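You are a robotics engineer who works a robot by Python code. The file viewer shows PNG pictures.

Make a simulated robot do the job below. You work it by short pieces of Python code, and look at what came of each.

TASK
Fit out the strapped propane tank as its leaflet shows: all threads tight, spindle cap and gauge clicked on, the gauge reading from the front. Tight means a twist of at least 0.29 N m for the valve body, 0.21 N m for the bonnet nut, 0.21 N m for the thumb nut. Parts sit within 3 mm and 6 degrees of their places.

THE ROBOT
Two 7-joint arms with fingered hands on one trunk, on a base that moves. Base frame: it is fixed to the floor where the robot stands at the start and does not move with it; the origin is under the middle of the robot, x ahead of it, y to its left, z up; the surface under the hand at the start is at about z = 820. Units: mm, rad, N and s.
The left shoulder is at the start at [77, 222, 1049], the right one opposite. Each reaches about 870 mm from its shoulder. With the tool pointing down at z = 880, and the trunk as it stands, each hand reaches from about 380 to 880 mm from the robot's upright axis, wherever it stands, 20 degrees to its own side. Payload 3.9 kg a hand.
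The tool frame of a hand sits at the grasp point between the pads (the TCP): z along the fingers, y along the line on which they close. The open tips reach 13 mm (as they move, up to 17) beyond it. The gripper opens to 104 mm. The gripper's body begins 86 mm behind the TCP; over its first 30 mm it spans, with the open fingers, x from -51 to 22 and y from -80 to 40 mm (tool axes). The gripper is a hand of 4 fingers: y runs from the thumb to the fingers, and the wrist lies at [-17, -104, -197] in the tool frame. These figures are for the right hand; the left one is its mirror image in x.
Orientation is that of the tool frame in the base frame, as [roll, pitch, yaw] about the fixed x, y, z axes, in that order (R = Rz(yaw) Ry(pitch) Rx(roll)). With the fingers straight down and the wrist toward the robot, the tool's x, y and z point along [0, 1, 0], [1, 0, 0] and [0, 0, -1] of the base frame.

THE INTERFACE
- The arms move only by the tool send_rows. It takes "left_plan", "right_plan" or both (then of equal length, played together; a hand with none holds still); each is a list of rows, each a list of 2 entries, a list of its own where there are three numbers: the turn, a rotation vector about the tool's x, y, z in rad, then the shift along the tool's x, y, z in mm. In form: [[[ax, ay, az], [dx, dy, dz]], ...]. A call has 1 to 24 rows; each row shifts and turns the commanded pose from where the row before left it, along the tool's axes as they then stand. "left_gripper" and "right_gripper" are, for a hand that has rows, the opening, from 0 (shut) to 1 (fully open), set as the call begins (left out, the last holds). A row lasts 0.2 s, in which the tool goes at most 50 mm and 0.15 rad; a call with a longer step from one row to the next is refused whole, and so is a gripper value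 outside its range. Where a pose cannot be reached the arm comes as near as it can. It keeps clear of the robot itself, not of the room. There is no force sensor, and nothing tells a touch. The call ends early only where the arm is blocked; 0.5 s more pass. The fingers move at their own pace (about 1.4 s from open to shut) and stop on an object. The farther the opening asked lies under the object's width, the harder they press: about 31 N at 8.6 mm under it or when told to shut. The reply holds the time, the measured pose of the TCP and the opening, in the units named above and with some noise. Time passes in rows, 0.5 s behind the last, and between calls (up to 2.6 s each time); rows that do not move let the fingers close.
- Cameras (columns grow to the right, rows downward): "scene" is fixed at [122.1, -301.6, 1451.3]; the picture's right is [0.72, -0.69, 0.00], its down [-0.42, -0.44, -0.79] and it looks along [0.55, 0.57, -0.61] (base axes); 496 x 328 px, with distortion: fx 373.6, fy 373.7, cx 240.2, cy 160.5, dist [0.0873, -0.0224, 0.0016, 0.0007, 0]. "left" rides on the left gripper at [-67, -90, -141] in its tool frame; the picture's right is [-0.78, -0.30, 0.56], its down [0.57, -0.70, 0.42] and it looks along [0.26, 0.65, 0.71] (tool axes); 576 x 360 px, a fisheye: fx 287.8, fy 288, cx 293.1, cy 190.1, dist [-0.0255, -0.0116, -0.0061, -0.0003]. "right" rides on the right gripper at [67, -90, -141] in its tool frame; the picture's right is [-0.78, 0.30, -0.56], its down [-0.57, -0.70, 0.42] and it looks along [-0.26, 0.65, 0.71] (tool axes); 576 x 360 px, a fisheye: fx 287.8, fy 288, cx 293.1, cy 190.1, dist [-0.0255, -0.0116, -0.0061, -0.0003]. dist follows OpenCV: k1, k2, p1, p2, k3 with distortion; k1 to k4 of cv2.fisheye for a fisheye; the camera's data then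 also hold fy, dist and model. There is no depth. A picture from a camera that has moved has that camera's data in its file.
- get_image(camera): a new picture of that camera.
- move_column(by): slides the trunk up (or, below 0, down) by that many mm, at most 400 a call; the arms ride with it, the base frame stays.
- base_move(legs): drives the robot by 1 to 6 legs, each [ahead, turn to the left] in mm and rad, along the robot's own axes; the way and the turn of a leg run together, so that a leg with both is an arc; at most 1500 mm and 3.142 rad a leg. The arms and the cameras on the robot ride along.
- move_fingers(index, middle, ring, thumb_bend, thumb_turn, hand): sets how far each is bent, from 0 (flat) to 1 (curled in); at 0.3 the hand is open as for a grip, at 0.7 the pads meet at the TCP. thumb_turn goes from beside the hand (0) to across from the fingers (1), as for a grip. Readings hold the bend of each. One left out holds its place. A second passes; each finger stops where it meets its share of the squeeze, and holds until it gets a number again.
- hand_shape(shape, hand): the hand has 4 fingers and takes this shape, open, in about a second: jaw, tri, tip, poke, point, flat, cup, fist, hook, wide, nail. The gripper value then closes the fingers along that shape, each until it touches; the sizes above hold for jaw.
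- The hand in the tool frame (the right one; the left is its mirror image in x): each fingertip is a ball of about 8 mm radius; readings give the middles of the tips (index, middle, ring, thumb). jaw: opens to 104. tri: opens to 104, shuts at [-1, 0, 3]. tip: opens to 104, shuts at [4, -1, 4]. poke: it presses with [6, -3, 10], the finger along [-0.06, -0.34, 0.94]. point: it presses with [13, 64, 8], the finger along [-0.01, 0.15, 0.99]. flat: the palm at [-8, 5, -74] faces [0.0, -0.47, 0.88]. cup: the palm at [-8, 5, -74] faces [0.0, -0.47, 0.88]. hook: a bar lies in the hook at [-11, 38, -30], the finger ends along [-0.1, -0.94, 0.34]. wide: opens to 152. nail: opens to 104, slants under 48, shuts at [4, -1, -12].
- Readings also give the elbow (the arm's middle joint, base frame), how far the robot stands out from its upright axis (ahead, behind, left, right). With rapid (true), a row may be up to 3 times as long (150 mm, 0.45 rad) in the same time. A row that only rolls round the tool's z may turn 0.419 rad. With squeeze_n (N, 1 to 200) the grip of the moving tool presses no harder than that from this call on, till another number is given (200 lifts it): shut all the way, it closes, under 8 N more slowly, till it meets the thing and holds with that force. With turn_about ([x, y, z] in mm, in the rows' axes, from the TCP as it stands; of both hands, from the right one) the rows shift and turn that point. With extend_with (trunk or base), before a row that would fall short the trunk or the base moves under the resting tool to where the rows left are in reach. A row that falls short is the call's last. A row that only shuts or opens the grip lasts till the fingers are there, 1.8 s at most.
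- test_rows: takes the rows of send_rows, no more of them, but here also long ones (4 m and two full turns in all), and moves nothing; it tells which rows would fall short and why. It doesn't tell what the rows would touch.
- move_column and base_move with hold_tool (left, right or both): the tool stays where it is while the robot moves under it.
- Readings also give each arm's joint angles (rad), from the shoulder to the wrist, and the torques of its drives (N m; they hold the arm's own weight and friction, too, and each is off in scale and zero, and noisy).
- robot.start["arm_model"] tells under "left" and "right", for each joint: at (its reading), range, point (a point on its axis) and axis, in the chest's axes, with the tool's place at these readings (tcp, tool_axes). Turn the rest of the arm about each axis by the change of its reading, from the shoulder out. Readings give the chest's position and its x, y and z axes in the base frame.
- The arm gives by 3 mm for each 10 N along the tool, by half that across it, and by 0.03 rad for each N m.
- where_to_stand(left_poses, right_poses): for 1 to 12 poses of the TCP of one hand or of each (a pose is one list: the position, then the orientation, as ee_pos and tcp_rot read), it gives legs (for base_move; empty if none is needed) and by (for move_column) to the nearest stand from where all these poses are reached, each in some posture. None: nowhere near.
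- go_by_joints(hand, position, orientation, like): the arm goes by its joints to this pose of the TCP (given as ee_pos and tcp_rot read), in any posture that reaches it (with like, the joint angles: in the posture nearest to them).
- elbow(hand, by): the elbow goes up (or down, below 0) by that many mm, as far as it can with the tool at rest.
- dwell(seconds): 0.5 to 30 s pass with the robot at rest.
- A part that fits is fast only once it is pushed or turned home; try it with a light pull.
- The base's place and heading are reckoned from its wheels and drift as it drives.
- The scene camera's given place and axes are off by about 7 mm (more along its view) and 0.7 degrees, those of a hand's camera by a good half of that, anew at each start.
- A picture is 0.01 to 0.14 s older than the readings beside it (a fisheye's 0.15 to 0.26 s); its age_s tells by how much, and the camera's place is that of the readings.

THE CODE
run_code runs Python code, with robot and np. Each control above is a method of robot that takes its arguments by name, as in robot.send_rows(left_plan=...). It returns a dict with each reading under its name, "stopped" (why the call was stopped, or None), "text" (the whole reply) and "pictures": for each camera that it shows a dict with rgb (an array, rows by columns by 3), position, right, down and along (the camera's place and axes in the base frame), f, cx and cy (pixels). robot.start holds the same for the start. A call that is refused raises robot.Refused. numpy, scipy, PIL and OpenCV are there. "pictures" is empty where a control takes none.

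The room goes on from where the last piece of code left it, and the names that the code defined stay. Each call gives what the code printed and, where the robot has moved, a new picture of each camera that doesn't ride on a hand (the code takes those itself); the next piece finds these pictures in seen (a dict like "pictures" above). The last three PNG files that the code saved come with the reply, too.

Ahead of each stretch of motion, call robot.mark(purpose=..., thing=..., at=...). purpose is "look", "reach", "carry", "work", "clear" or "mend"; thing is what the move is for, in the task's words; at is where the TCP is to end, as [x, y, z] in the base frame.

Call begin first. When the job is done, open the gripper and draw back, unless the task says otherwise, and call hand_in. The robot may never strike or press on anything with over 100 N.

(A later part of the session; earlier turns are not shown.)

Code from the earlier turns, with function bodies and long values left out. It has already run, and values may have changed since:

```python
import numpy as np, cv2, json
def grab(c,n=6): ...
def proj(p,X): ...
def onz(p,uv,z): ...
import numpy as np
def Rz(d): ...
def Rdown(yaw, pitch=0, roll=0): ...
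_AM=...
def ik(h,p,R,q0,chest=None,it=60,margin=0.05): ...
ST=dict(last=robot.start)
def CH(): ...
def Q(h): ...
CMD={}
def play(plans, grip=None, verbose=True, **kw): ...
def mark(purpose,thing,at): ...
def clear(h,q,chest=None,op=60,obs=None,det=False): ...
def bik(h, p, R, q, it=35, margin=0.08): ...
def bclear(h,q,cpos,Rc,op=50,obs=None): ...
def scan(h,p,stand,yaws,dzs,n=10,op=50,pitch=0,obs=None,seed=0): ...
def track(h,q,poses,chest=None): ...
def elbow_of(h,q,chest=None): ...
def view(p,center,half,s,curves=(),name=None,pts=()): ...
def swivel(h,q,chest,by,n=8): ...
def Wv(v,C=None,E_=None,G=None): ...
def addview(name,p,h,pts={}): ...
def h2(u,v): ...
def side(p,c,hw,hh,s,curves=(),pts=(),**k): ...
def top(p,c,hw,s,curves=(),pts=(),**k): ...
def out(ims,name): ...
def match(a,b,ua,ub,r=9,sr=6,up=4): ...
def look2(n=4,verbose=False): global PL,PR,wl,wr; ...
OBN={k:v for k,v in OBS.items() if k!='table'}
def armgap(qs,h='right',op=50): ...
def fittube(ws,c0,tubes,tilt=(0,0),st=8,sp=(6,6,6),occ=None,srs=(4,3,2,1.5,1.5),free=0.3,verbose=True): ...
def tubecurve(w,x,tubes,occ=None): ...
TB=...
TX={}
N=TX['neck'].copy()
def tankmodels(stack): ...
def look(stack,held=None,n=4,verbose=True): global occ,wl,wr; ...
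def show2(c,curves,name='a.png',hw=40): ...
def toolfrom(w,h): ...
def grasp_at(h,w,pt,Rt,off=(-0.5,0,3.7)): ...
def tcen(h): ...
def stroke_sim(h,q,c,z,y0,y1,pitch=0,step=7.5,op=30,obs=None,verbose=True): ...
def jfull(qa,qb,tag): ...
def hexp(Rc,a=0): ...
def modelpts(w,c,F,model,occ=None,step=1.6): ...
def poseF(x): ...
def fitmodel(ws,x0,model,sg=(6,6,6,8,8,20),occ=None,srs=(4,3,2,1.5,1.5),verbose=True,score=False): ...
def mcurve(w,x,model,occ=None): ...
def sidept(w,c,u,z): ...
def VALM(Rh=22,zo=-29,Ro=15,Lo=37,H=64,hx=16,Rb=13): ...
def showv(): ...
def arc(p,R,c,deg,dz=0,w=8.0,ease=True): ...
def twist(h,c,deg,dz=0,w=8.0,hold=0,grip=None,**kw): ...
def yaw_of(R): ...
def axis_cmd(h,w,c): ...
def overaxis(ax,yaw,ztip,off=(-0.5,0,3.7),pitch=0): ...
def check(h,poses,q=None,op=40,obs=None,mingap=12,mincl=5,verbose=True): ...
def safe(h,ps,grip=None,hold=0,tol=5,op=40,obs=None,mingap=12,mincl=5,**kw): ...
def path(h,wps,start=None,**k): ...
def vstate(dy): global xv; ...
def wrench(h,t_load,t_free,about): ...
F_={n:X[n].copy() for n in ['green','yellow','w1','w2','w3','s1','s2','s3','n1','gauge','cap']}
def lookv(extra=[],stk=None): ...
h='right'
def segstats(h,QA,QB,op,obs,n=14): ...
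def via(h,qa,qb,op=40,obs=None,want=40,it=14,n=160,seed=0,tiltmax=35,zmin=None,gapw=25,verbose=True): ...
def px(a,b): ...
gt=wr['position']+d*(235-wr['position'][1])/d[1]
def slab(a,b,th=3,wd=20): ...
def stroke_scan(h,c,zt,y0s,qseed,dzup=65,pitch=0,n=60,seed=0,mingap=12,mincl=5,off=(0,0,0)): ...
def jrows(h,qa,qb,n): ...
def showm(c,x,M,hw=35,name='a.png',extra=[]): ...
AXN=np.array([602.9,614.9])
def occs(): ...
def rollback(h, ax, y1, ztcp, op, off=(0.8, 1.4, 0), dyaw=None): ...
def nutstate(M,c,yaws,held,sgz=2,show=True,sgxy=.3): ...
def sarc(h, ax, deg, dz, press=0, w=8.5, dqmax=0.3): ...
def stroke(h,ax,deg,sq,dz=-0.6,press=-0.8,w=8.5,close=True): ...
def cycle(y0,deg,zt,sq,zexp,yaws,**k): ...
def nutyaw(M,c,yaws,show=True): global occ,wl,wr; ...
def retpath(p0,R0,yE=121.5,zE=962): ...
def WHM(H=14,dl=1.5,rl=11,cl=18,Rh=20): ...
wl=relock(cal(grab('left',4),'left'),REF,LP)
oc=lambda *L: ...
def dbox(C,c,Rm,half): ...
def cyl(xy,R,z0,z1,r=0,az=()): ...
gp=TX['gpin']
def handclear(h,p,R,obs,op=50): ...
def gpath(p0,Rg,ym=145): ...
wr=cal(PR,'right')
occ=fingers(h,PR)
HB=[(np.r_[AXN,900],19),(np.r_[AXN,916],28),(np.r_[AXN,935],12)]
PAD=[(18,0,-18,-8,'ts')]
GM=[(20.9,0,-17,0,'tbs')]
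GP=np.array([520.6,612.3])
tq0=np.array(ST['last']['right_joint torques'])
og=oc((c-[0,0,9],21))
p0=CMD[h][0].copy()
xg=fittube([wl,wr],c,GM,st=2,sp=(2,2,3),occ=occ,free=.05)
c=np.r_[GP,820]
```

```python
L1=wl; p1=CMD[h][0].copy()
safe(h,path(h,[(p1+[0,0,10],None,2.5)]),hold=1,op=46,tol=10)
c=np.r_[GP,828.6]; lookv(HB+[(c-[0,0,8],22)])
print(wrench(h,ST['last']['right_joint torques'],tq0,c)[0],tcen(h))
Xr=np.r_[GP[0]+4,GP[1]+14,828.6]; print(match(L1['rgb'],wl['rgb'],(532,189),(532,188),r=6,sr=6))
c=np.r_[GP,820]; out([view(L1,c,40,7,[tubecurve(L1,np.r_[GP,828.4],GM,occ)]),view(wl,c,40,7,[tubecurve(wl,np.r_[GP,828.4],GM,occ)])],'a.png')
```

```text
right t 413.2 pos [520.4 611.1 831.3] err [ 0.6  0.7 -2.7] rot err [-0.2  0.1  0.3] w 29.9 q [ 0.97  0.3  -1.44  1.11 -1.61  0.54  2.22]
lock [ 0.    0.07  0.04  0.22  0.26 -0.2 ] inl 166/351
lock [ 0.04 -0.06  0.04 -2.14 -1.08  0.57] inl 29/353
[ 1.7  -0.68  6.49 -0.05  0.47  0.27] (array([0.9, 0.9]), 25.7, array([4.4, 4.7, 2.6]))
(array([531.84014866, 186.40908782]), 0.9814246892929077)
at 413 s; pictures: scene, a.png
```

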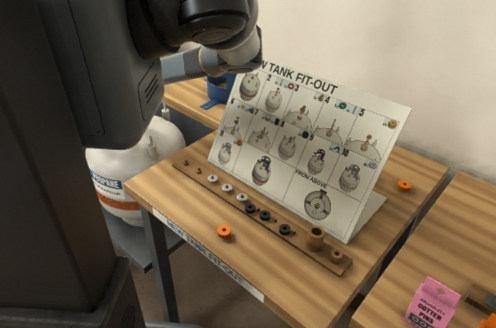

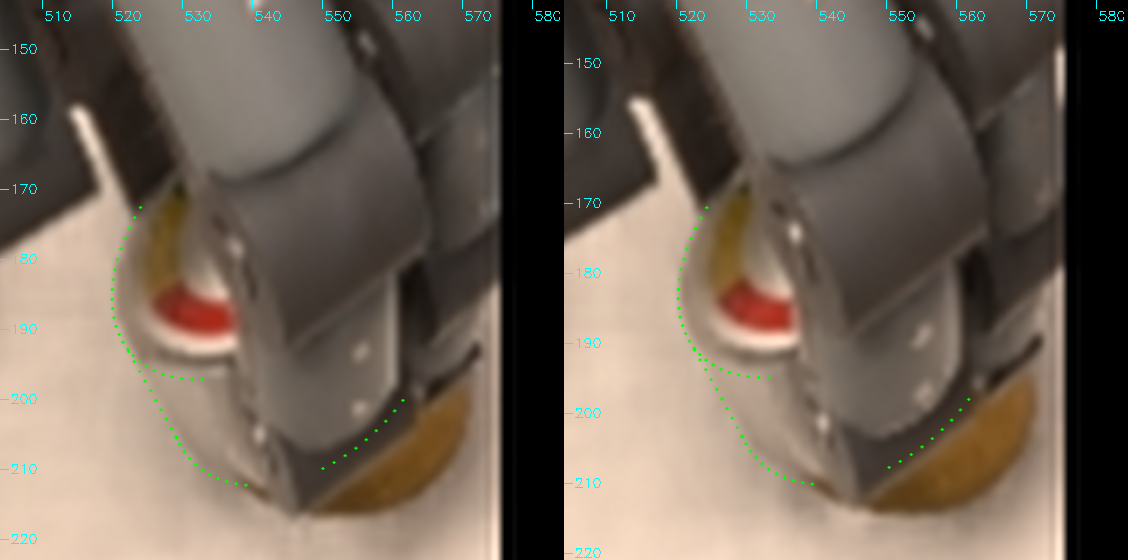

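```python
p1=CMD[h][0].copy(); R1=CMD[h][1]
mark('clear','gauge',p1+[-5,-8,45])
play({h:[(p1+[0,0,-3],R1)]*5},{h:0.56},verbose=False)
safe(h,path(h,[(p1+[0,0,18],None,10),(p1+[-5,-8,45],None,20)]),hold=1,op=56)
c=np.r_[GP,828.4]; lookv(HB+[(c-[0,0,8],22)])
xg=fittube([wl,wr],c,GM,st=2,sp=(2,2,2),occ=occ,free=.05,srs=(3,2,1.5,1.5))
out([side(wl,c-[0,0,8],35,35,8,[tubecurve(wl,xg,GM,occ)],tick=5),top(wr,xg[:3],35,8,[tubecurve(wr,xg,GM,occ),np.array([xg[:3]+Rz(1.5)@[0,k,0] for k in range(-20,21,2)])],tick=5)],'a.png')
```

```text
right t 416.1 pos [514.8 603.  879. ] err [ 0.   0.6 -0. ] rot err [ 0.1  0.1 -0.1] w 58.5 q [ 1.06  0.39 -1.44  1.29 -1.68  0.58  2.41]
lock [-0.    0.08  0.08  0.28  0.29 -0.09] inl 186/376
lock [ 0.02 -0.04  0.03 -1.53 -0.38  0.51] inl 45/350
fit c [520.12 612.29 828.72] tilt [1.2 0.9] dR -0.01 inl ['100/143', '106/138']
at 416 s; pictures: scene, a.png
```

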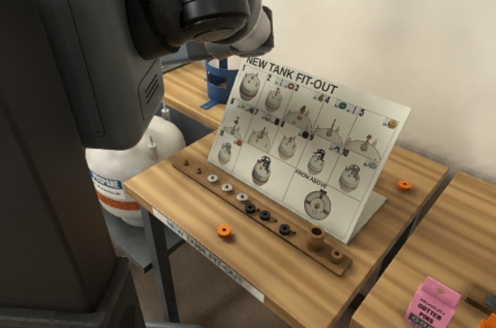

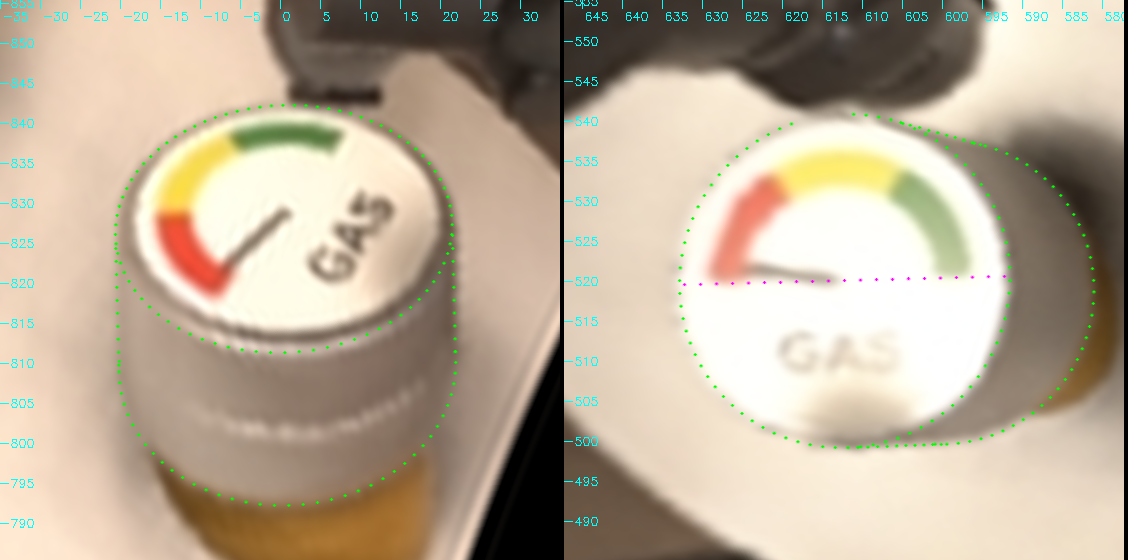

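```python
TX['gpin']=np.array([520.45,612.35,828.6]); TB['gpin']=[(20.9,0,-17,0,'tbs')]
addview('L23',PL,'left'); L23=wl
cc=np.array([957,545,885.])
ims=[view(Wv('R20'),cc,85,3.5),view(L23,cc,50,5.95),view(Wv('R7'),cc,70,4.25)]
out(ims,'a.png')
out([view(Wv(v),cc,60,4.5) for v in ('R9','R2','L7','L1')],'b.png')
```

```text
at 416 s; pictures: a.png
```

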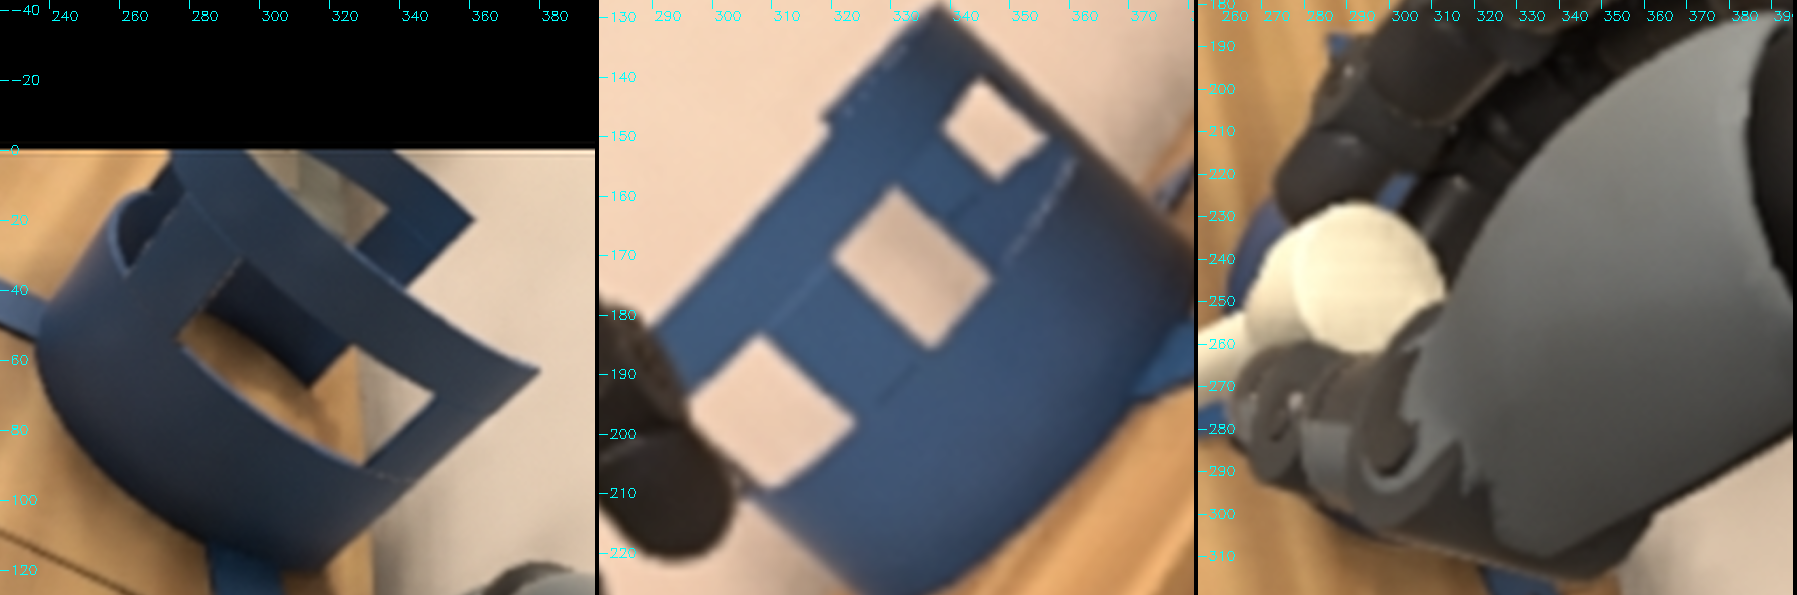

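```python
w20=Wv('R20')
fF=onz(w20,px(891,55),823); fR=onz(w20,px(1029,218),823); print(fF,fR,np.linalg.norm(fF-fR), np.linalg.norm(TX['stB']-TX['stL']),np.linalg.norm(TX['stB']-TX['stR']))
def rigid2(A,B_):
    A=np.array(A)[:,:2];B_=np.array(B_)[:,:2]; a=A-A.mean(0);b=B_-B_.mean(0); th=np.degrees(np.arctan2((a[:,0]*b[:,1]-a[:,1]*b[:,0]).sum(),(a*b).sum())); return th,B_.mean(0)-Rz(th)[:2,:2]@A.mean(0)
th,cc2=rigid2([TX['stB']-N,TX['stL']-N],[fF,fR]); print(th,cc2)
for k in ('stL','stB','stR'): d=TX[k]-N; print(k,np.hypot(*d[:2]).round(1),np.degrees(np.arctan2(d[1],d[0])).round(1))
def arcp(c,R,z,a0,a1,n=80): a=np.radians(np.linspace(a0,a1,n)); return np.c_[c[0]+R*np.cos(a),c[1]+R*np.sin(a),0*a+z]
cv_=[arcp(cc2,80,820,th-125,th+125),arcp(cc2,80,950,th-125,th+125)]
out([view(w20,(305,75),80,4,cv_),view(L23,(335,180),62,5.1,cv_),view(Wv('S'),np.r_[cc2,885],40,8,cv_)],'a.png')
```

```text
[835.07965865 534.98251765 823.        ] [994.65193133 421.54293942 823.        ] 195.7852091364409 198.3897565053774 197.0401971328907
-177.0963871927338 [962.65531492 545.18039957]
stL 128.7 102.0
stB 129.0 1.3
stR 127.2 -99.2
at 416 s; pictures: a.png
```

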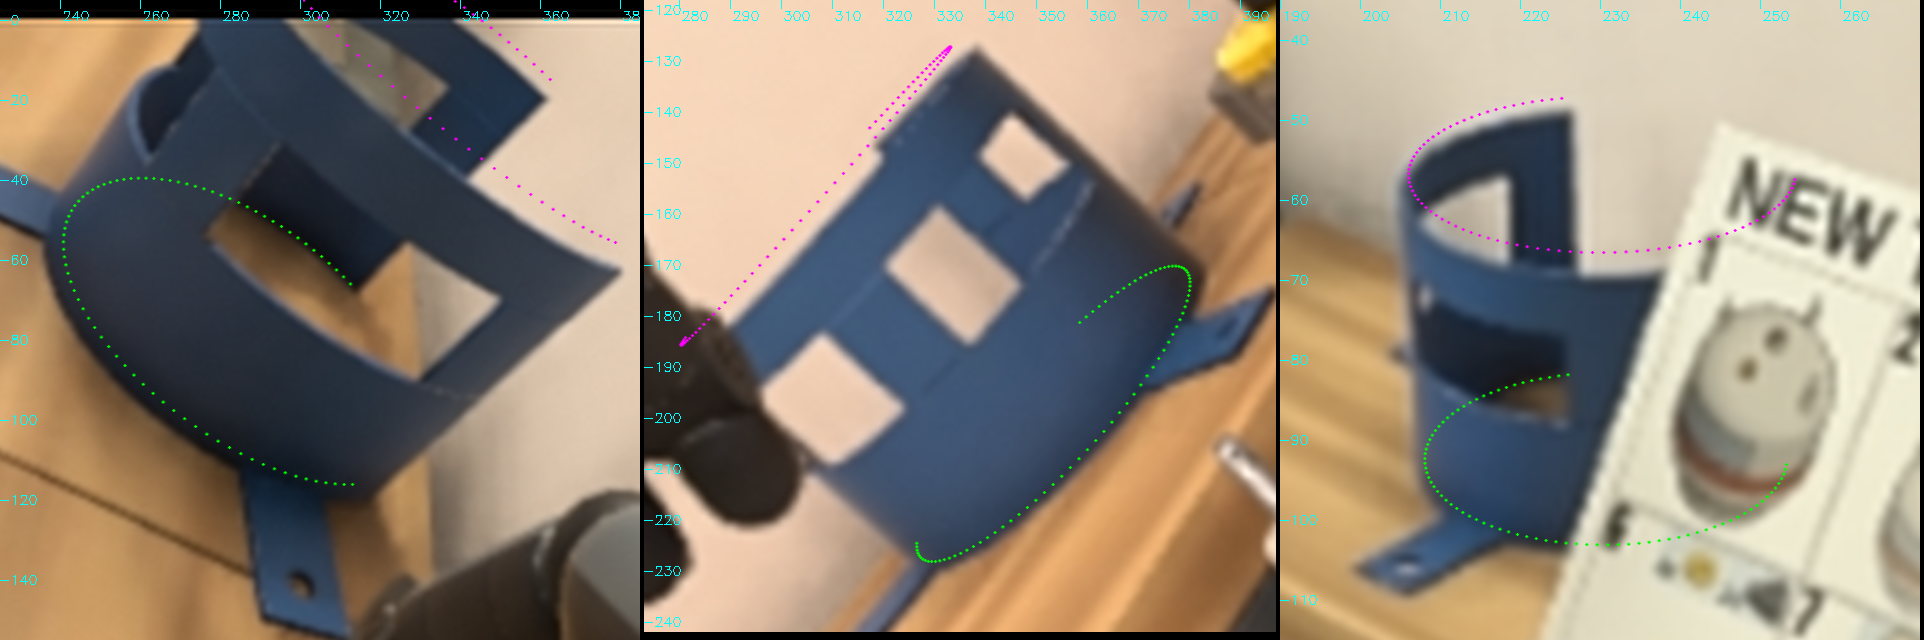

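```python
thc=th+1.3
def unwrap(w,c,R,a0,a1,z0,z1,s=3,sa=None):
    sa=sa or s*R*np.pi/180; A,Z=np.meshgrid(np.arange(a0,a1,1/sa),np.arange(z1,z0,-1/s)); X_=np.c_[c[0]+R*np.cos(np.radians(A.ravel())),c[1]+R*np.sin(np.radians(A.ravel())),Z.ravel()]
    uv=proj(w,X_).astype(np.float32); im=cv2.remap(w['rgb'],uv[:,0].reshape(A.shape),uv[:,1].reshape(A.shape),cv2.INTER_CUBIC); im=np.clip(255*(im/255.)**.7,0,255).astype(np.uint8).copy()
    for k in range(int(np.ceil((a0-thc)/10))*10,int(a1-thc),10): u=int((k+thc-a0)*sa); cv2.line(im,(u,0),(u,8),(0,255,255),1); cv2.putText(im,str(k),(u+2,20),0,0.4,(0,255,255),1)
    for k in range(int(np.ceil(z0/10))*10,int(z1),10): v=int((z1-k)*s); cv2.line(im,(0,v),(8,v),(0,255,255),1); cv2.putText(im,str(k),(10,v+4),0,0.4,(0,255,255),1)
    return im
Rc_=84.5
a=unwrap(w20,cc2,Rc_,thc-10,thc+150,805,960,3.5); b=unwrap(L23,cc2,Rc_,thc-120,thc+50,805,960,3.5)
out([b,a],'a.png')
cv_=[arcp(cc2,Rc_,820,thc-130,thc+130),arcp(cc2,Rc_,942,thc-130,thc+130)]
out([view(w20,(305,75),80,4,cv_),view(L23,(335,180),62,5.1,cv_),view(Wv('S'),np.r_[cc2,885],40,8,cv_)],'b.png')
```

```text
at 416 s; pictures: a.png, b.png
```

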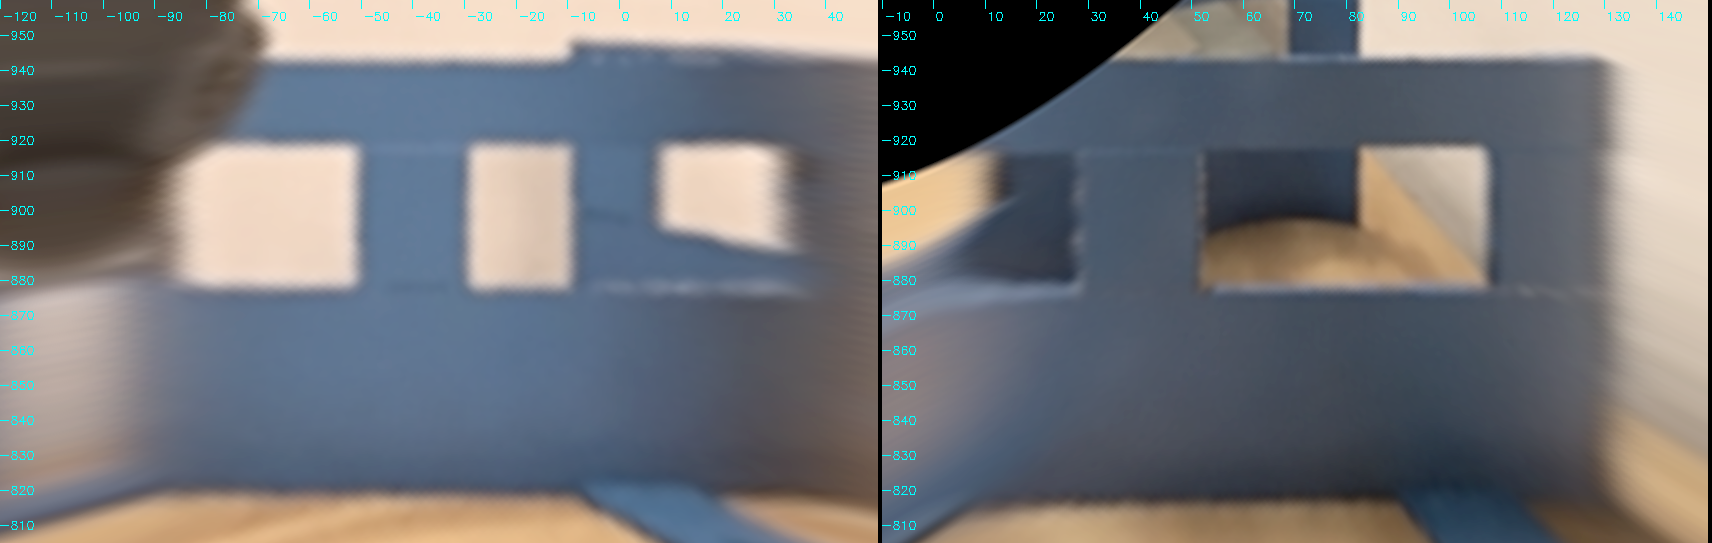

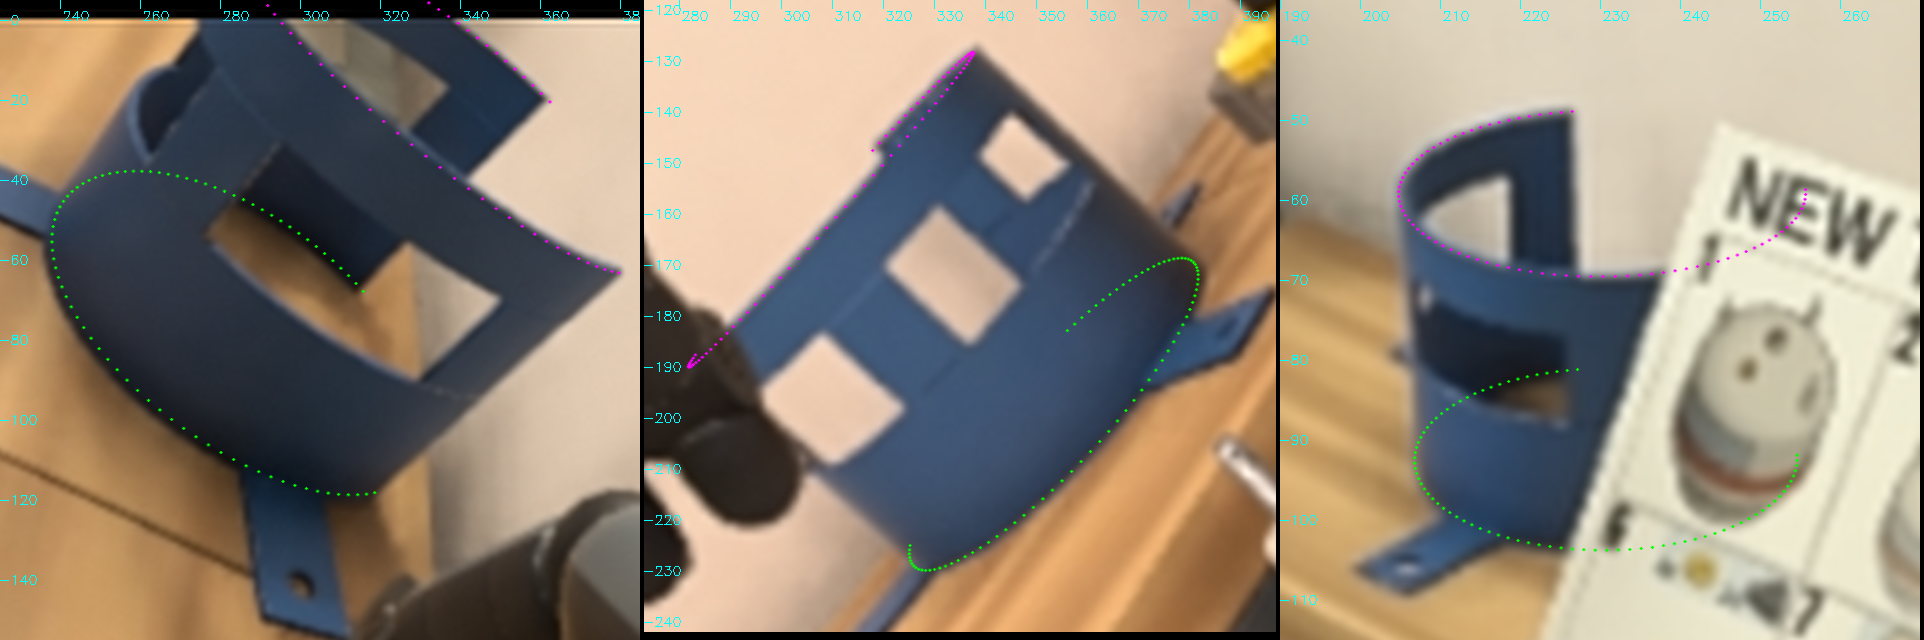

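```python
CO=dict(c=cc2.copy(),th=thc,R=85,H=122.5)
OBN['collar']=cyl(cc2,85,820,943,82,(thc-130,thc+130)); OBN['gauge']=cyl(TX['gpin'],21,800,829)
COLT=cyl(AXN,85,825,947.5,82,(1.3-130,1.3+130))
stand0=(257.6,197.9,np.degrees(0.668)); yaws=list(range(-180,180,15))
def table(hh,p,stand,obs,op,dzs=(259,),n=30):
    cs,qs=scan(hh,p,stand,yaws,list(dzs),n=n,op=op,obs=obs)
    return {dz:[(y,int(cs[i,j].max())) for i,y in enumerate(yaws) if cs[i,j].max()>3] for j,dz in enumerate(dzs)}
for nm in ('w1','s1','n1'):
    print('left',nm,table('left',F_[nm]+[0,0,2],stand0,OBN,40,(160,259,400)))
OBC=dict(OBN,collar=COLT)
for hh in ('right','left'):
  for nm in ('stL','stB','stR'):
    print(hh,nm,table(hh,np.r_[TX[nm][:2],846],stand0,OBC,36,(120,259)))
```

```text
left w1 {160: [(-135, 22), (-120, 29), (-105, 35), (-90, 33), (-75, 26), (-60, 21), (-45, 17), (-30, 15), (-15, 14), (0, 16), (15, 14), (30, 14), (45, 16), (60, 19), (75, 24), (90, 30), (105, 26), (120, 12), (135, 5), (150, 3), (165, 8)], 259: [(-135, 22), (-120, 29), (-105, 35), (-90, 33), (-75, 26), (-60, 21), (-45, 17), (-30, 15), (-15, 14), (0, 16), (15, 14), (30, 14), (45, 16), (60, 19), (75, 24), (90, 30)], 400: [(-120, 29), (-105, 35), (-90, 33), (-75, 26), (-60, 21), (-45, 17), (-30, 15), (-15, 14), (0, 16), (15, 14), (30, 14), (45, 16), (60, 17)]}
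left s1 {160: [(-135, 32), (-120, 40), (-105, 46), (-90, 44), (-75, 38), (-60, 32), (-45, 28), (-30, 25), (-15, 25), (0, 27), (15, 25)], 259: [(-120, 40), (-105, 46), (-90, 44), (-75, 38), (-60, 32), (-45, 28), (-30, 25), (-15, 25), (0, 27)], 400: [(-75, 38), (-60, 32), (-45, 28), (-30, 25), (-15, 19)]}
left n1 {160: [(-150, 75), (-135, 82), (-120, 57), (-105, 30)], 259: [(-150, 72), (-135, 81), (-120, 57), (-105, 30)], 400: [(-105, 79), (-90, 66), (-75, 47), (-60, 31), (-45, 22), (-30, 8)]}
right stL {120: [], 259: []}
right stB {120: [(45, 3), (60, 11), (75, 17), (90, 22), (105, 14), (120, 6)], 259: [(45, 3), (60, 11), (75, 17), (90, 22), (105, 14), (120, 6)]}
right stR {120: [(-45, 7), (-30, 15), (-15, 20), (0, 15), (15, 7)], 259: [(-45, 7), (-30, 15), (-15, 20), (0, 15), (15, 7)]}
left stL {120: [(-15, 7), (0, 14), (15, 22), (30, 17), (45, 10)], 259: [(-15, 7), (0, 14), (15, 22), (30, 17), (45, 10)]}
left stB {120: [(-75, 17), (-60, 13), (-45, 4)], 259: [(-60, 13), (-45, 4)]}
left stR {120: [(-180, 17), (-165, 14), (-150, 5), (150, 9), (165, 17)], 259: [(-180, 17), (-165, 14), (-150, 5), (150, 9), (165, 17)]}
at 416 s; pictures: none, as the robot has not moved
```

```python
S=grab('scene',6); ws=dict(Wv('S'),rgb=S['rgb'])
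c=np.array([585,50,836.5])
out([top(Wv('R4'),c,75,4.2,tick=10,gain=.7,pts=[F_[k] for k in ('s1','s2','s3')]),top(ws,c,75,4.2,tick=10,gain=.7,pts=[F_[k] for k in ('s1','s2','s3')])],'a.png')
p0,R0_=CMD[h]
for ys in (135,150,165):
    s3=F_['s3']; ps=path(h,[(np.array([530,490,895.]),Rdown(141,0,-8),35),(np.array([555,300,900.]),Rdown(147,0,-4)),(np.array([575,110,885.]),Rdown((147+ys)/2)),(s3+[0,0,40],Rdown(ys))],v=45,rad=1.2)
    print(ys,end=' '); ok,q1=check(h,ps,op=44)
    for yE in (110,120,130):
        ps2=path(h,[(s3+[0,0,0],Rdown(ys)),(s3+[0,10,40],Rdown(ys)),(np.array([575,200,890.]),Rdown(147)),(np.array([610,380,905.]),Rdown(140)),(np.array([715,540,900.]),Rdown(yE+5)),(np.r_[TX['stB'][:2],880],Rdown(yE)),(np.r_[TX['stB'][:2],826],Rdown(yE))],start=ps[-1],v=40,rad=1.0)
        print('   ',yE,end=' '); check(h,ps2,q=q1,op=36)
```

```text
135 OK  e 0.000 lim 0.33(j4) cl 29@8 gap 111 dq 0.29 q4min 1.35 q6min 0.49 [ 0.13  2.01 -1.59  2.15 -0.29  0.53  0.25] 
    110 BAD e 0.001 lim 0.32(j4) cl -29@14 gap 106 dq 0.27 q4min 0.36 q6min 0.49 [ 1.01  0.17 -1.27  0.36 -1.08  0.75  1.78] {'leaf': (-30, 15), 'gus2': (53, 13), 'wheel': (78, 26)}
    120 BAD e 0.007 lim 0.03(j3) cl -29@14 gap 106 dq 1.41 q4min 0.19 q6min 0.49 [ 1.2   0.06 -2.54  0.27  0.41  0.82  1.39] {'leaf': (-30, 15), 'gus2': (53, 13), 'wheel': (78, 26)}
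    130 BAD e 0.345 lim 0.03(j3) cl -25@14 gap 96 dq 1.42 q4min 0.36 q6min 0.49 [ 1.26  0.09 -2.54  0.36  0.49  0.9   1.23] {'leaf': (-26, 14), 'gus2': (55, 13), 'wheel': (78, 26)}
150 OK  e 0.000 lim 0.35(j4) cl 26@15 gap 111 dq 0.23 q4min 1.35 q6min 0.59 [ 0.21  1.96 -1.56  2.09 -0.63  0.64  0.41] 
    110 BAD e 0.001 lim 0.32(j4) cl -29@14 gap 106 dq 0.25 q4min 0.36 q6min 0.62 [ 1.02  0.17 -1.3   0.36 -1.04  0.74  1.78] {'leaf': (-29, 15), 'gus2': (55, 13), 'wheel': (78, 26)}
    120 BAD e 0.007 lim 0.03(j3) cl -29@14 gap 106 dq 1.38 q4min 0.19 q6min 0.62 [ 1.2   0.06 -2.54  0.27  0.41  0.82  1.39] {'leaf': (-29, 15), 'gus2': (55, 13), 'wheel': (78, 26)}
    130 BAD e 0.085 lim 0.03(j3) cl -25@13 gap 68 dq 1.47 q4min 0.07 q6min 0.62 [ 1.14 -0.01 -2.54  0.07  0.51  1.02  1.3 ] {'leaf': (-25, 15), 'gus2': (48, 14)}
165 OK  e 0.000 lim 0.37(j4) cl 17@14 gap 111 dq 0.20 q4min 1.35 q6min 0.59 [ 0.3   1.92 -1.54  2.06 -0.9   0.76  0.49] {'leaf': (34, 17), 'leafbase': (52, 32), 'gus1': (18, 17)}
    110 BAD e 0.001 lim 0.33(j4) cl -28@14 gap 106 dq 0.25 q4min 0.36 q6min 0.67 [ 1.02  0.17 -1.32  0.36 -1.02  0.74  1.78] {'leaf': (-29, 15), 'gus2': (56, 13), 'wheel': (78, 26)}
    120 BAD e 0.007 lim 0.03(j3) cl -28@14 gap 106 dq 1.36 q4min 0.20 q6min 0.67 [ 1.2   0.06 -2.54  0.27  0.41  0.82  1.39] {'leaf': (-29, 15), 'gus2': (56, 13), 'wheel': (78, 26)}
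    130 BAD e 0.157 lim 0.03(j3) cl -24@13 gap 107 dq 1.29 q4min 0.06 q6min 0.67 [ 1.12  0.01 -2.54  0.06  0.36  1.01  1.33] {'leaf': (-25, 15), 'gus2': (49, 14)}
at 416 s; pictures: a.png
```

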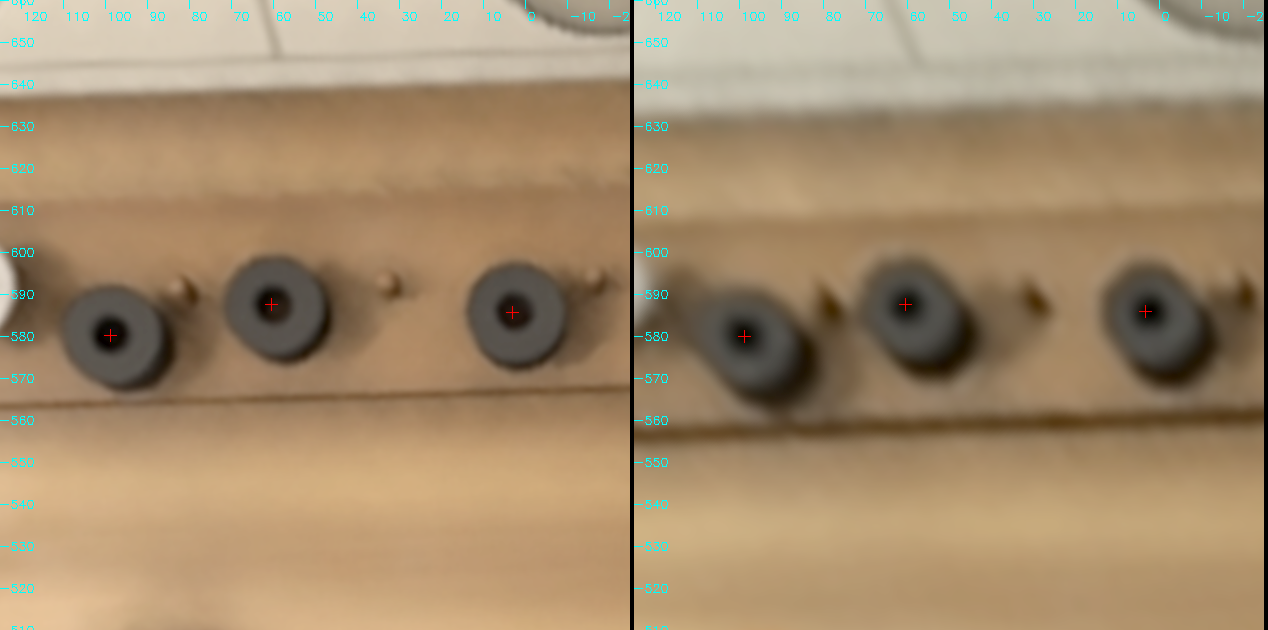

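```python
for k in ('gus1','gus2'):
    pass
OBN['gus1']=slab([836,-16,823],[gt[0]+12,-17,gt[2]-25],wd=12); OBN['gus2']=slab([829,236,823],[gt[0]+5,235,gt[2]-25],wd=12)
ys=160; s3=F_['s3']
psA=path(h,[(np.array([530,490,895.]),Rdown(141,0,-8),35),(np.array([555,300,900.]),Rdown(147,0,-4)),(np.array([570,110,885.]),Rdown(152)),(s3+[0,0,40],Rdown(ys))],v=45,rad=1.2); ok,q1=check(h,psA,op=40)
q2=track(h,q1,[(s3+[0,0,z],Rdown(ys)) for z in (20,0,20,35)])[-1][0]; st=(s3+[0,0,35],Rdown(ys)); sB=TX['stB']
def evalp(h,ps,q,op=36,obs=None):
    tr=track(h,q,ps); qs=np.array([a for a,e in tr]); m=_AM[h]
    return dict(e=max(e for a,e in tr),lim=np.minimum(qs-m['rng'][:,0],m['rng'][:,1]-qs).min(),cl=bclear(h,qs,*CH(),op,obs or OBN).min(),dq=np.abs(np.diff(np.vstack([q,qs]),axis=0)).max(),q4=qs[:,3].min(),q=qs[-1],n=len(ps),gap=armgap(qs,h).min())
for yE,pt in ((100,0),(100,8),(90,0),(90,10),(75,0),(75,12),(60,12)):
    ps2=path(h,[(np.array([570,200,890.]),Rdown(147)),(np.array([575,400,900.]),Rdown(135)),(np.array([670,530,905.]),Rdown((yE+120)/2,pt)),(np.r_[sB[:2],885],Rdown(yE)),(np.r_[sB[:2],826],Rdown(yE))],start=st,v=40,rad=1.0)
    r=evalp(h,ps2,q2); print(yE,pt,{k:np.round(v,2) for k,v in r.items()})
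```

```text
OK  e 0.000 lim 0.35(j4) cl 34@0 gap 111 dq 0.21 q4min 1.35 q6min 0.59 [ 0.26  1.94 -1.54  2.07 -0.81  0.72  0.47] 
100 0 {'e': np.float64(0.0), 'lim': np.float64(0.38), 'cl': np.float64(-5.52), 'dq': np.float64(0.2), 'q4': np.float64(0.55), 'q': array([ 0.99,  0.27, -1.29,  0.55, -1.22,  0.61,  2.11]), 'n': np.int64(20), 'gap': np.float64(102.89)}
100 8 {'e': np.float64(0.0), 'lim': np.float64(0.38), 'cl': np.float64(-19.86), 'dq': np.float64(0.2), 'q4': np.float64(0.55), 'q': array([ 1.  ,  0.27, -1.33,  0.55, -1.18,  0.6 ,  2.1 ]), 'n': np.int64(20), 'gap': np.float64(102.89)}
90 0 {'e': np.float64(0.0), 'lim': np.float64(0.27), 'cl': np.float64(-2.96), 'dq': np.float64(0.19), 'q4': np.float64(0.67), 'q': array([ 1.  ,  0.33, -1.35,  0.67, -1.38,  0.5 ,  2.48]), 'n': np.int64(20), 'gap': np.float64(106.4)}
90 10 {'e': np.float64(0.0), 'lim': np.float64(0.27), 'cl': np.float64(-20.58), 'dq': np.float64(0.19), 'q4': np.float64(0.68), 'q': array([ 1.02,  0.33, -1.41,  0.68, -1.32,  0.48,  2.47]), 'n': np.int64(20), 'gap': np.float64(106.33)}
75 0 {'e': np.float64(0.0), 'lim': np.float64(0.03), 'cl': np.float64(1.48), 'dq': np.float64(0.46), 'q4': np.float64(0.86), 'q': array([ 0.68,  0.15, -0.51,  0.86, -2.5 ,  0.76,  2.86]), 'n': np.int64(21), 'gap': np.float64(110.62)}
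75 12 {'e': np.float64(0.0), 'lim': np.float64(0.03), 'cl': np.float64(-11.9), 'dq': np.float64(0.47), 'q4': np.float64(0.85), 'q': array([ 0.68,  0.15, -0.51,  0.85, -2.5 ,  0.76,  2.87]), 'n': np.int64(22), 'gap': np.float64(112.22)}
60 12 {'e': np.float64(0.11), 'lim': np.float64(0.03), 'cl': np.float64(1.63), 'dq': np.float64(0.35), 'q4': np.float64(0.94), 'q': array([ 0.56,  0.  , -0.22,  0.94, -2.83,  0.81,  2.97]), 'n': np.int64(24), 'gap': np.float64(120.09)}
at 416 s; pictures: none, as the robot has not moved
```

```python
def prof(h,ps,q,op=36,obs=None):
    qs=np.array([a for a,e in track(h,q,ps)]); cl=bclear(h,qs,*CH(),op,obs or OBN); i=cl.argmin(); print(cl.round(),ps[i][0].round(),clear(h,qs[i],None,op,obs or OBN,True),elbow_of(h,qs[i]).round()); return qs
def bpath(w2,y2,w3,y3,yE=100): return path(h,[(np.array([570,200,890.]),Rdown(147)),(np.array(w2,float),Rdown(y2)),(np.array(w3,float),Rdown(y3)),(np.r_[sB[:2],885],Rdown(yE)),(np.r_[sB[:2],826],Rdown(yE))],start=st,v=40,rad=1.0)
for a in [((575,400,900),135,(670,530,905),110),((570,450,900),125,(665,535,930),102),((590,450,930),115,(680,545,950),100)]:
    qs=prof(h,bpath(*a),q2); print(qs[-1].round(2),qs[:,6].max().round(2))
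q3=swivel(h,q2,CH(),40); print(q3.round(2))
qs=prof(h,bpath((570,450,900),125,(665,535,930),102),q3); print(qs[-1].round(2))
```

```text
[37. 35. 33. 32. 31. 29. 27. 26. 25. 25. 22. 14.  5.  0. -3. -4. -2. -6.
 -3. -2.] [726. 609. 875.] {'leaf': (-6, 12), 'tank': (74, 20), 'vbody': (73, 21), 'wheel': (68, 22)} [ 695.  195. 1191.]
[ 0.99  0.27 -1.29  0.55 -1.22  0.61  2.11] 2.44
[37. 35. 33. 32. 31. 30. 29. 29. 31. 33. 35. 32. 27. 23. 24. 16.  6. -5.
 -4. -2.] [725. 609. 878.] {'leaf': (-5, 12), 'tank': (77, 32), 'vbody': (72, 21), 'wheel': (67, 22)} [ 695.  193. 1189.]
[ 0.98  0.26 -1.24  0.55 -1.27  0.62  2.11] 2.79
[37. 35. 33. 32. 31. 30. 31. 32. 35. 39. 44. 44. 39. 38. 37. 26. 11. -5.
 -4. -2.] [726. 610. 881.] {'leaf': (-5, 12), 'tank': (80, 32), 'vbody': (74, 21), 'wheel': (69, 22)} [ 695.  193. 1189.]
[ 0.97  0.26 -1.23  0.55 -1.28  0.62  2.11] 2.82
[ 0.26  1.92 -1.54  2.05 -0.82  0.72  0.47]
[37. 35. 33. 32. 31. 30. 29. 29. 31. 33. 35. 32. 27. 23. 24. 16.  6. -5.
 -4. -2.] [725. 609. 878.] {'leaf': (-5, 12), 'tank': (77, 32), 'vbody': (72, 21), 'wheel': (67, 22)} [ 695.  193. 1189.]
[ 0.98  0.26 -1.24  0.55 -1.27  0.62  2.11]
at 416 s; pictures: none, as the robot has not moved
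```

```python
def postures(h,p,R,obs,op=36,n=400,seed=0,step=0.25,mincl=-99):
    rng=np.random.default_rng(seed); m=_AM[h]; ch=CH()
    q0=rng.uniform(m['rng'][:,0],m['rng'][:,1],(n,7))*[.6,.7,.8,1,1,1,1]+[.4,.3,0,0,0,0,0]
    q,e=bik(h,np.tile((np.array(p)-ch[0])@ch[1],(n,1)),np.tile(ch[1].T@R,(n,1,1)),q0); q=q[e<3e-3]
    if not len(q): print('   none'); return []
    cl=bclear(h,q,*ch,op,obs); D={}
    for a,c in zip(q,cl):
        k=(int(np.sign(a[5])),int(round(a[2]/step)))
        if c>mincl and (k not in D): D[k]=(a,c)
    for k in sorted(D): print('   ',D[k][0].round(2),'cl %d'%D[k][1],'elb',elbow_of(h,D[k][0]).round())
    return [D[k][0] for k in sorted(D)]
OBL={k:OBN[k] for k in ('leaf','wall')}
for y in (60,90,110):
    print(y); _=postures(h,np.r_[sB[:2],840],Rdown(y),OBL,step=0.35,mincl=-10)
```

```text
60
    [ 1.58  0.23 -2.49  1.18  0.42 -0.26  2.28] cl 83 elb [ 668.  285. 1295.]
    [ 1.38  0.37 -2.11  1.22  0.58 -0.45  1.71] cl 60 elb [ 693.  244. 1255.]
    [ 1.11  0.42 -1.69  1.22  0.55 -0.63  1.31] cl 43 elb [ 692.  206. 1195.]
    [ 1.    0.4  -1.52  1.21  0.51 -0.7   1.16] cl 42 elb [ 682.  195. 1169.]
    [ 0.66  0.18 -0.94  1.14  0.26 -0.86  0.67] cl 63 elb [ 612.  184. 1092.]
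    [ 0.54 -0.02 -0.62  1.09  0.06 -0.9   0.41] cl 88 elb [ 558.  200. 1071.]
    [ 0.48 -0.32 -0.18  1.03 -0.22 -0.89  0.09] cl 50 elb [ 494.  239. 1076.]
    [ 1.6   0.16 -2.43  0.89 -1.41  0.18 -2.17] cl 118 elb [ 653.  300. 1296.]
    [ 1.48  0.26 -2.14  0.89 -1.72  0.32 -2.17] cl 96 elb [ 673.  276. 1277.]
    [ 1.25  0.37 -1.67  0.92 -2.07  0.52 -2.32] cl 51 elb [ 690.  236. 1230.]
    [ 1.16  0.39 -1.5   0.93 -2.18  0.58 -2.4 ] cl 37 elb [ 690.  223. 1210.]
    [ 0.83  0.3  -0.89  0.98 -2.55  0.78 -2.72] cl 21 elb [ 657.  190. 1135.]
    [ 0.67  0.17 -0.57  1.01 -2.77  0.85 -2.92] cl 27 elb [ 619.  187. 1099.]
90
    [ 1.62  0.07 -2.49  0.85 -2.78 -0.23 -1.1 ] cl 140 elb [ 633.  316. 1296.]
    [ 1.36  0.38 -2.03  1.16  1.29 -0.16  0.54] cl 57 elb [ 695.  241. 1254.]
    [ 1.2   0.43 -1.74  1.16  1.22 -0.34  0.33] cl 41 elb [ 698.  216. 1219.]
    [ 1.08  0.43 -1.53  1.15  1.14 -0.46  0.22] cl 35 elb [ 692.  202. 1191.]
    [ 0.86  0.34 -1.14  1.12  0.96 -0.67  0.  ] cl 36 elb [ 663.  188. 1139.]
    [ 0.68  0.15 -0.73  1.07  0.71 -0.86 -0.24] cl 54 elb [ 612.  196. 1098.]
    [ 0.6  -0.14 -0.26  1.    0.38 -0.99 -0.53] cl 90 elb [ 549.  230. 1085.]
    [ 0.61 -0.29 -0.    0.96  0.2  -1.03 -0.68] cl 81 elb [ 523.  254. 1094.]
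    [ 1.41  0.34 -2.28  1.02  0.39  0.1   1.6 ] cl 38 elb [ 690.  251. 1260.]
    [ 1.4   0.34 -2.27  1.    0.29  0.11  1.69] cl 36 elb [ 690.  249. 1258.]
    [ 1.16  0.38 -1.72  0.77 -1.    0.38  2.47] cl 5 elb [ 689.  220. 1204.]
    [ 1.1   0.38 -1.57  0.75 -1.19  0.43  2.51] cl 1 elb [ 685.  215. 1193.]
    [ 0.85  0.28 -0.88  0.74 -1.88  0.68  2.52] cl -4 elb [ 655.  200. 1139.]
    [ 0.77  0.21 -0.64  0.75 -2.1   0.76  2.48] cl 0 elb [ 638.  200. 1121.]
    [ 0.7   0.11 -0.39  0.77 -2.32  0.84  2.41] cl 7 elb [ 616.  204. 1106.]
    [ 0.63 -0.05 -0.05  0.81 -2.62  0.94  2.28] cl 24 elb [ 581.  216. 1091.]
110
    [ 1.5   0.04 -2.48  0.56 -2.78 -0.59 -1.41] cl 125 elb [ 629.  311. 1260.]
    [ 1.41  0.22 -1.98  0.77  2.69 -0.49 -1.07] cl 93 elb [ 664.  279. 1254.]
    [ 1.35  0.27 -1.84  0.83  2.42 -0.49 -0.94] cl 79 elb [ 673.  265. 1245.]
    [ 1.16  0.33 -1.49  0.92  1.85 -0.59 -0.72] cl 47 elb [ 681.  234. 1206.]
    [ 0.93  0.26 -1.03  0.92  1.37 -0.8  -0.7 ] cl 39 elb [ 656.  218. 1154.]
    [ 0.79  0.06 -0.56  0.86  0.95 -1.   -0.83] cl 57 elb [ 611.  230. 1120.]
    [ 0.76 -0.05 -0.34  0.83  0.76 -1.07 -0.92] cl 72 elb [ 589.  243. 1115.]
    [ 0.78 -0.19 -0.03  0.77  0.5  -1.13 -1.04] cl 94 elb [ 565.  264. 1120.]
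    [ 0.83 -0.29  0.26  0.72  0.28 -1.15 -1.14] cl 112 elb [ 551.  283. 1132.]
    [ 1.45 -0.29  2.46  0.44 -1.35 -0.88 -1.55] cl 150 elb [ 579.  331. 1231.]
    [ 1.42  0.22 -2.49  0.8   0.59  0.48  1.32] cl 45 elb [ 669.  272. 1250.]
    [ 1.31  0.27 -2.22  0.69  0.1   0.52  1.55] cl 25 elb [ 675.  253. 1225.]
    [ 1.18  0.28 -1.88  0.57 -0.4   0.6   1.74] cl 10 elb [ 670.  241. 1198.]
    [ 1.05  0.24 -1.41  0.48 -0.97  0.71  1.85] cl 3 elb [ 658.  236. 1173.]
    [ 0.97  0.19 -1.    0.44 -1.4   0.81  1.88] cl 4 elb [ 646.  236. 1158.]
    [ 0.93  0.16 -0.82  0.44 -1.59  0.84  1.88] cl 6 elb [ 641.  237. 1153.]
    [ 0.88  0.1  -0.48  0.44 -1.93  0.92  1.87] cl 10 elb [ 630.  238. 1143.]
    [ 0.82 -0.01 -0.03  0.49 -2.38  1.01  1.82] cl 21 elb [ 611.  243. 1131.]
    [ 0.8  -0.13  0.36  0.55 -2.74  1.08  1.75] cl 35 elb [ 590.  253. 1124.]
at 416 s; pictures: none, as the robot has not moved
```

```python
for nm,y in (('s3',160),('s2',160),('s1',165)):
    print(nm); L_=postures(h,F_[nm]+[0,0,3],Rdown(y),OBN,op=40,step=0.5,mincl=5)
```

```text
s3
    [ 1.29  1.77 -2.47  2.24  2.1  -0.58 -2.24] cl 18 elb [ 668. -117. 1373.]
    [ 0.76  1.83 -1.9   2.27  2.02 -0.64 -2.18] cl 18 elb [ 651. -136. 1366.]
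    [ 0.51  1.84 -1.63  2.27  2.02 -0.65 -2.16] cl 18 elb [ 647. -141. 1363.]
    [-0.29  1.81 -0.77  2.26  1.99 -0.72 -2.12] cl 18 elb [ 629. -158. 1354.]
    [-0.76  1.67 -0.25  2.24  1.86 -0.85 -2.06] cl 18 elb [ 596. -184. 1333.]
    [-0.77  0.46  0.21  2.23  1.09 -1.89 -2.15] cl 18 elb [ 370. -142. 1115.]
    [ 2.75  2.07  2.42  2.15  1.88 -0.75 -2.14] cl 18 elb [ 621. -154. 1354.]
    [ 1.09  1.77 -2.48  1.96 -0.69  0.6   0.34] cl 18 elb [ 663. -125. 1362.]
    [ 0.51  1.81 -1.83  1.97 -0.8   0.67  0.44] cl 18 elb [ 647. -144. 1353.]
    [ 0.3   1.81 -1.61  1.96 -0.82  0.69  0.47] cl 18 elb [ 642. -148. 1351.]
    [-0.26  1.77 -0.98  1.94 -0.91  0.75  0.54] cl 18 elb [ 625. -163. 1341.]
    [-0.76  1.53 -0.31  1.88 -1.19  0.97  0.7 ] cl 11 elb [ 572. -199. 1302.]
    [-0.84  1.18 -0.02  1.86 -1.5   1.27  0.78] cl 7 elb [ 502. -216. 1243.]
    [-0.72  0.41  0.41  1.9  -2.13  1.92  0.61] cl 15 elb [ 374. -133. 1104.]
    [ 1.17 -0.25  2.48  2.26  1.93  1.67 -1.07] cl 18 elb [ 581.  294. 1163.]
s2
    [ 1.31  1.64 -2.41  2.28  2.06 -0.52 -2.04] cl 14 elb [ 694.  -89. 1364.]
    [ 1.05  1.71 -2.13  2.3   1.96 -0.58 -1.98] cl 14 elb [ 679. -110. 1355.]
    [ 0.57  1.75 -1.6   2.31  1.89 -0.66 -1.93] cl 14 elb [ 662. -131. 1343.]
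    [ 0.13  1.73 -1.13  2.31  1.86 -0.73 -1.9 ] cl 14 elb [ 647. -147. 1332.]
    [-0.48  1.57 -0.45  2.28  1.72 -0.92 -1.85] cl 14 elb [ 603. -181. 1296.]
    [-0.66  0.4   0.1   2.25  1.01 -1.92 -2.03] cl 14 elb [ 381. -116. 1088.]
    [ 2.86  2.19  2.4   2.18  1.72 -0.83 -1.92] cl 14 elb [ 618. -155. 1321.]
    [ 1.15  1.65 -2.46  1.99 -0.7   0.55  0.51] cl 14 elb [ 688. -100. 1350.]
    [ 0.6   1.71 -1.81  1.98 -0.91  0.67  0.67] cl 8 elb [ 664. -130. 1333.]
    [ 0.37  1.71 -1.55  1.98 -0.96  0.7   0.71] cl 6 elb [ 656. -139. 1326.]
    [-0.63  0.37  0.31  1.93 -2.18  1.93  0.74] cl 5 elb [ 388. -112. 1083.]
s1
    [ 1.35  1.5  -2.4   2.3   1.99 -0.48 -1.91] cl 17 elb [ 717.  -54. 1356.]
    [ 1.15  1.58 -2.18  2.31  1.87 -0.57 -1.84] cl 17 elb [ 703.  -81. 1344.]
    [ 0.61  1.65 -1.6   2.33  1.76 -0.71 -1.78] cl 17 elb [ 676. -118. 1321.]
    [ 0.16  1.62 -1.1   2.33  1.7  -0.82 -1.76] cl 17 elb [ 653. -142. 1300.]
    [-0.39  1.39 -0.48  2.3   1.55 -1.1  -1.75] cl 17 elb [ 593. -179. 1245.]
    [-0.6   0.43 -0.03  2.26  0.98 -1.91 -1.97] cl 17 elb [ 400. -111. 1080.]
    [ 2.88  2.34  2.44  2.2   1.55 -0.99 -1.81] cl 17 elb [ 608. -153. 1280.]
    [ 1.24  1.51 -2.49  2.   -0.73  0.52  0.61] cl 11 elb [ 712.  -66. 1341.]
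at 416 s; pictures: none, as the robot has not moved
```

```python
ql,e=ik(h,s3+[0,0,3],Rdown(160),np.array([0.8,1.82,-1.95,2.27,2.03,-0.63,-2.18])); pb=s3+[0,0,42]
qb=track(h,ql,[(s3+[0,0,z],Rdown(160)) for z in np.linspace(3,42,5)])[-1][0]; print(qb.round(2))
def carry_to(p0,R0,stud,yE,zE=862):
    sx=TX[stud]
    mid={'stB':[(np.array([580,400,895.]),Rdown(110)),(np.array([680,530,900.]),Rdown(yE+15))],'stR':[(np.array([578,380,890.]),Rdown(yE+30))],'stL':[(np.array([530,420,905.]),Rdown(115)),(np.array([480,600,910.]),Rdown(yE+10)),(np.array([520,710,900.]),Rdown(yE))]}[stud]
    return path(h,[(p0+[0,0,10],None,7),(np.r_[p0[0]-5,p0[1]+25,872],None),(np.array([578,230,878.]),Rdown(140))]+mid+[(np.r_[sx[:2],zE+20],Rdown(yE)),(np.r_[sx[:2],zE],Rdown(yE),10)],start=(p0,R0),v=45,rad=1.2)
for stud,yE in (('stB',62),('stR',30),('stR',50),('stL',80)):
    ps=carry_to(s3+[0,0,3],Rdown(160),stud,yE); r=evalp(h,ps,ql); print(stud,yE,{k:np.round(v,2).tolist() for k,v in r.items()})
qm=via(h,Q(h),qb,op=40,want=25,zmin=876,it=18,tiltmax=30)
```

```text
[ 0.84  1.98 -1.92  2.37  2.02 -0.72 -2.16]
stB 62 {'e': 0.0, 'lim': 0.06, 'cl': 20.08, 'dq': 0.39, 'q4': 1.26, 'q': [0.86, 0.38, -1.26, 1.26, 0.46, -0.81, 0.9], 'n': 21, 'gap': 119.86}
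stR 30 {'e': 0.0, 'lim': 0.06, 'cl': 20.09, 'dq': 0.34, 'q4': 1.79, 'q': [0.3, 0.32, -1.18, 1.79, -0.25, -1.49, 1.43], 'n': 25, 'gap': 186.11}
stR 50 {'e': 0.0, 'lim': 0.06, 'cl': 20.11, 'dq': 0.35, 'q4': 1.89, 'q': [0.37, 0.48, -1.23, 1.89, -0.1, -1.27, 1.22], 'n': 22, 'gap': 179.74}
stL 80 {'e': 0.0, 'lim': 0.06, 'cl': 20.08, 'dq': 0.37, 'q4': 0.75, 'q': [1.03, -0.15, -1.32, 0.75, 0.64, -0.68, 0.62], 'n': 23, 'gap': -21.13}
cost 1374 qm [ 1.4   1.32 -2.14  2.36  1.75 -0.4  -0.24] p [551. 248. 900.]
  a clear 30 at 24 {'leaf': (30, 18), 'leafbase': (73, 32), 'gus2': (74, 18)} dev 100 sink 0 tilt 29
  b clear 22 at 17 {'leaf': (22, 18), 'leafbase': (48, 32)} dev 24 sink 9 tilt 29
  gap 100.0
at 416 s; pictures: none, as the robot has not moved
```

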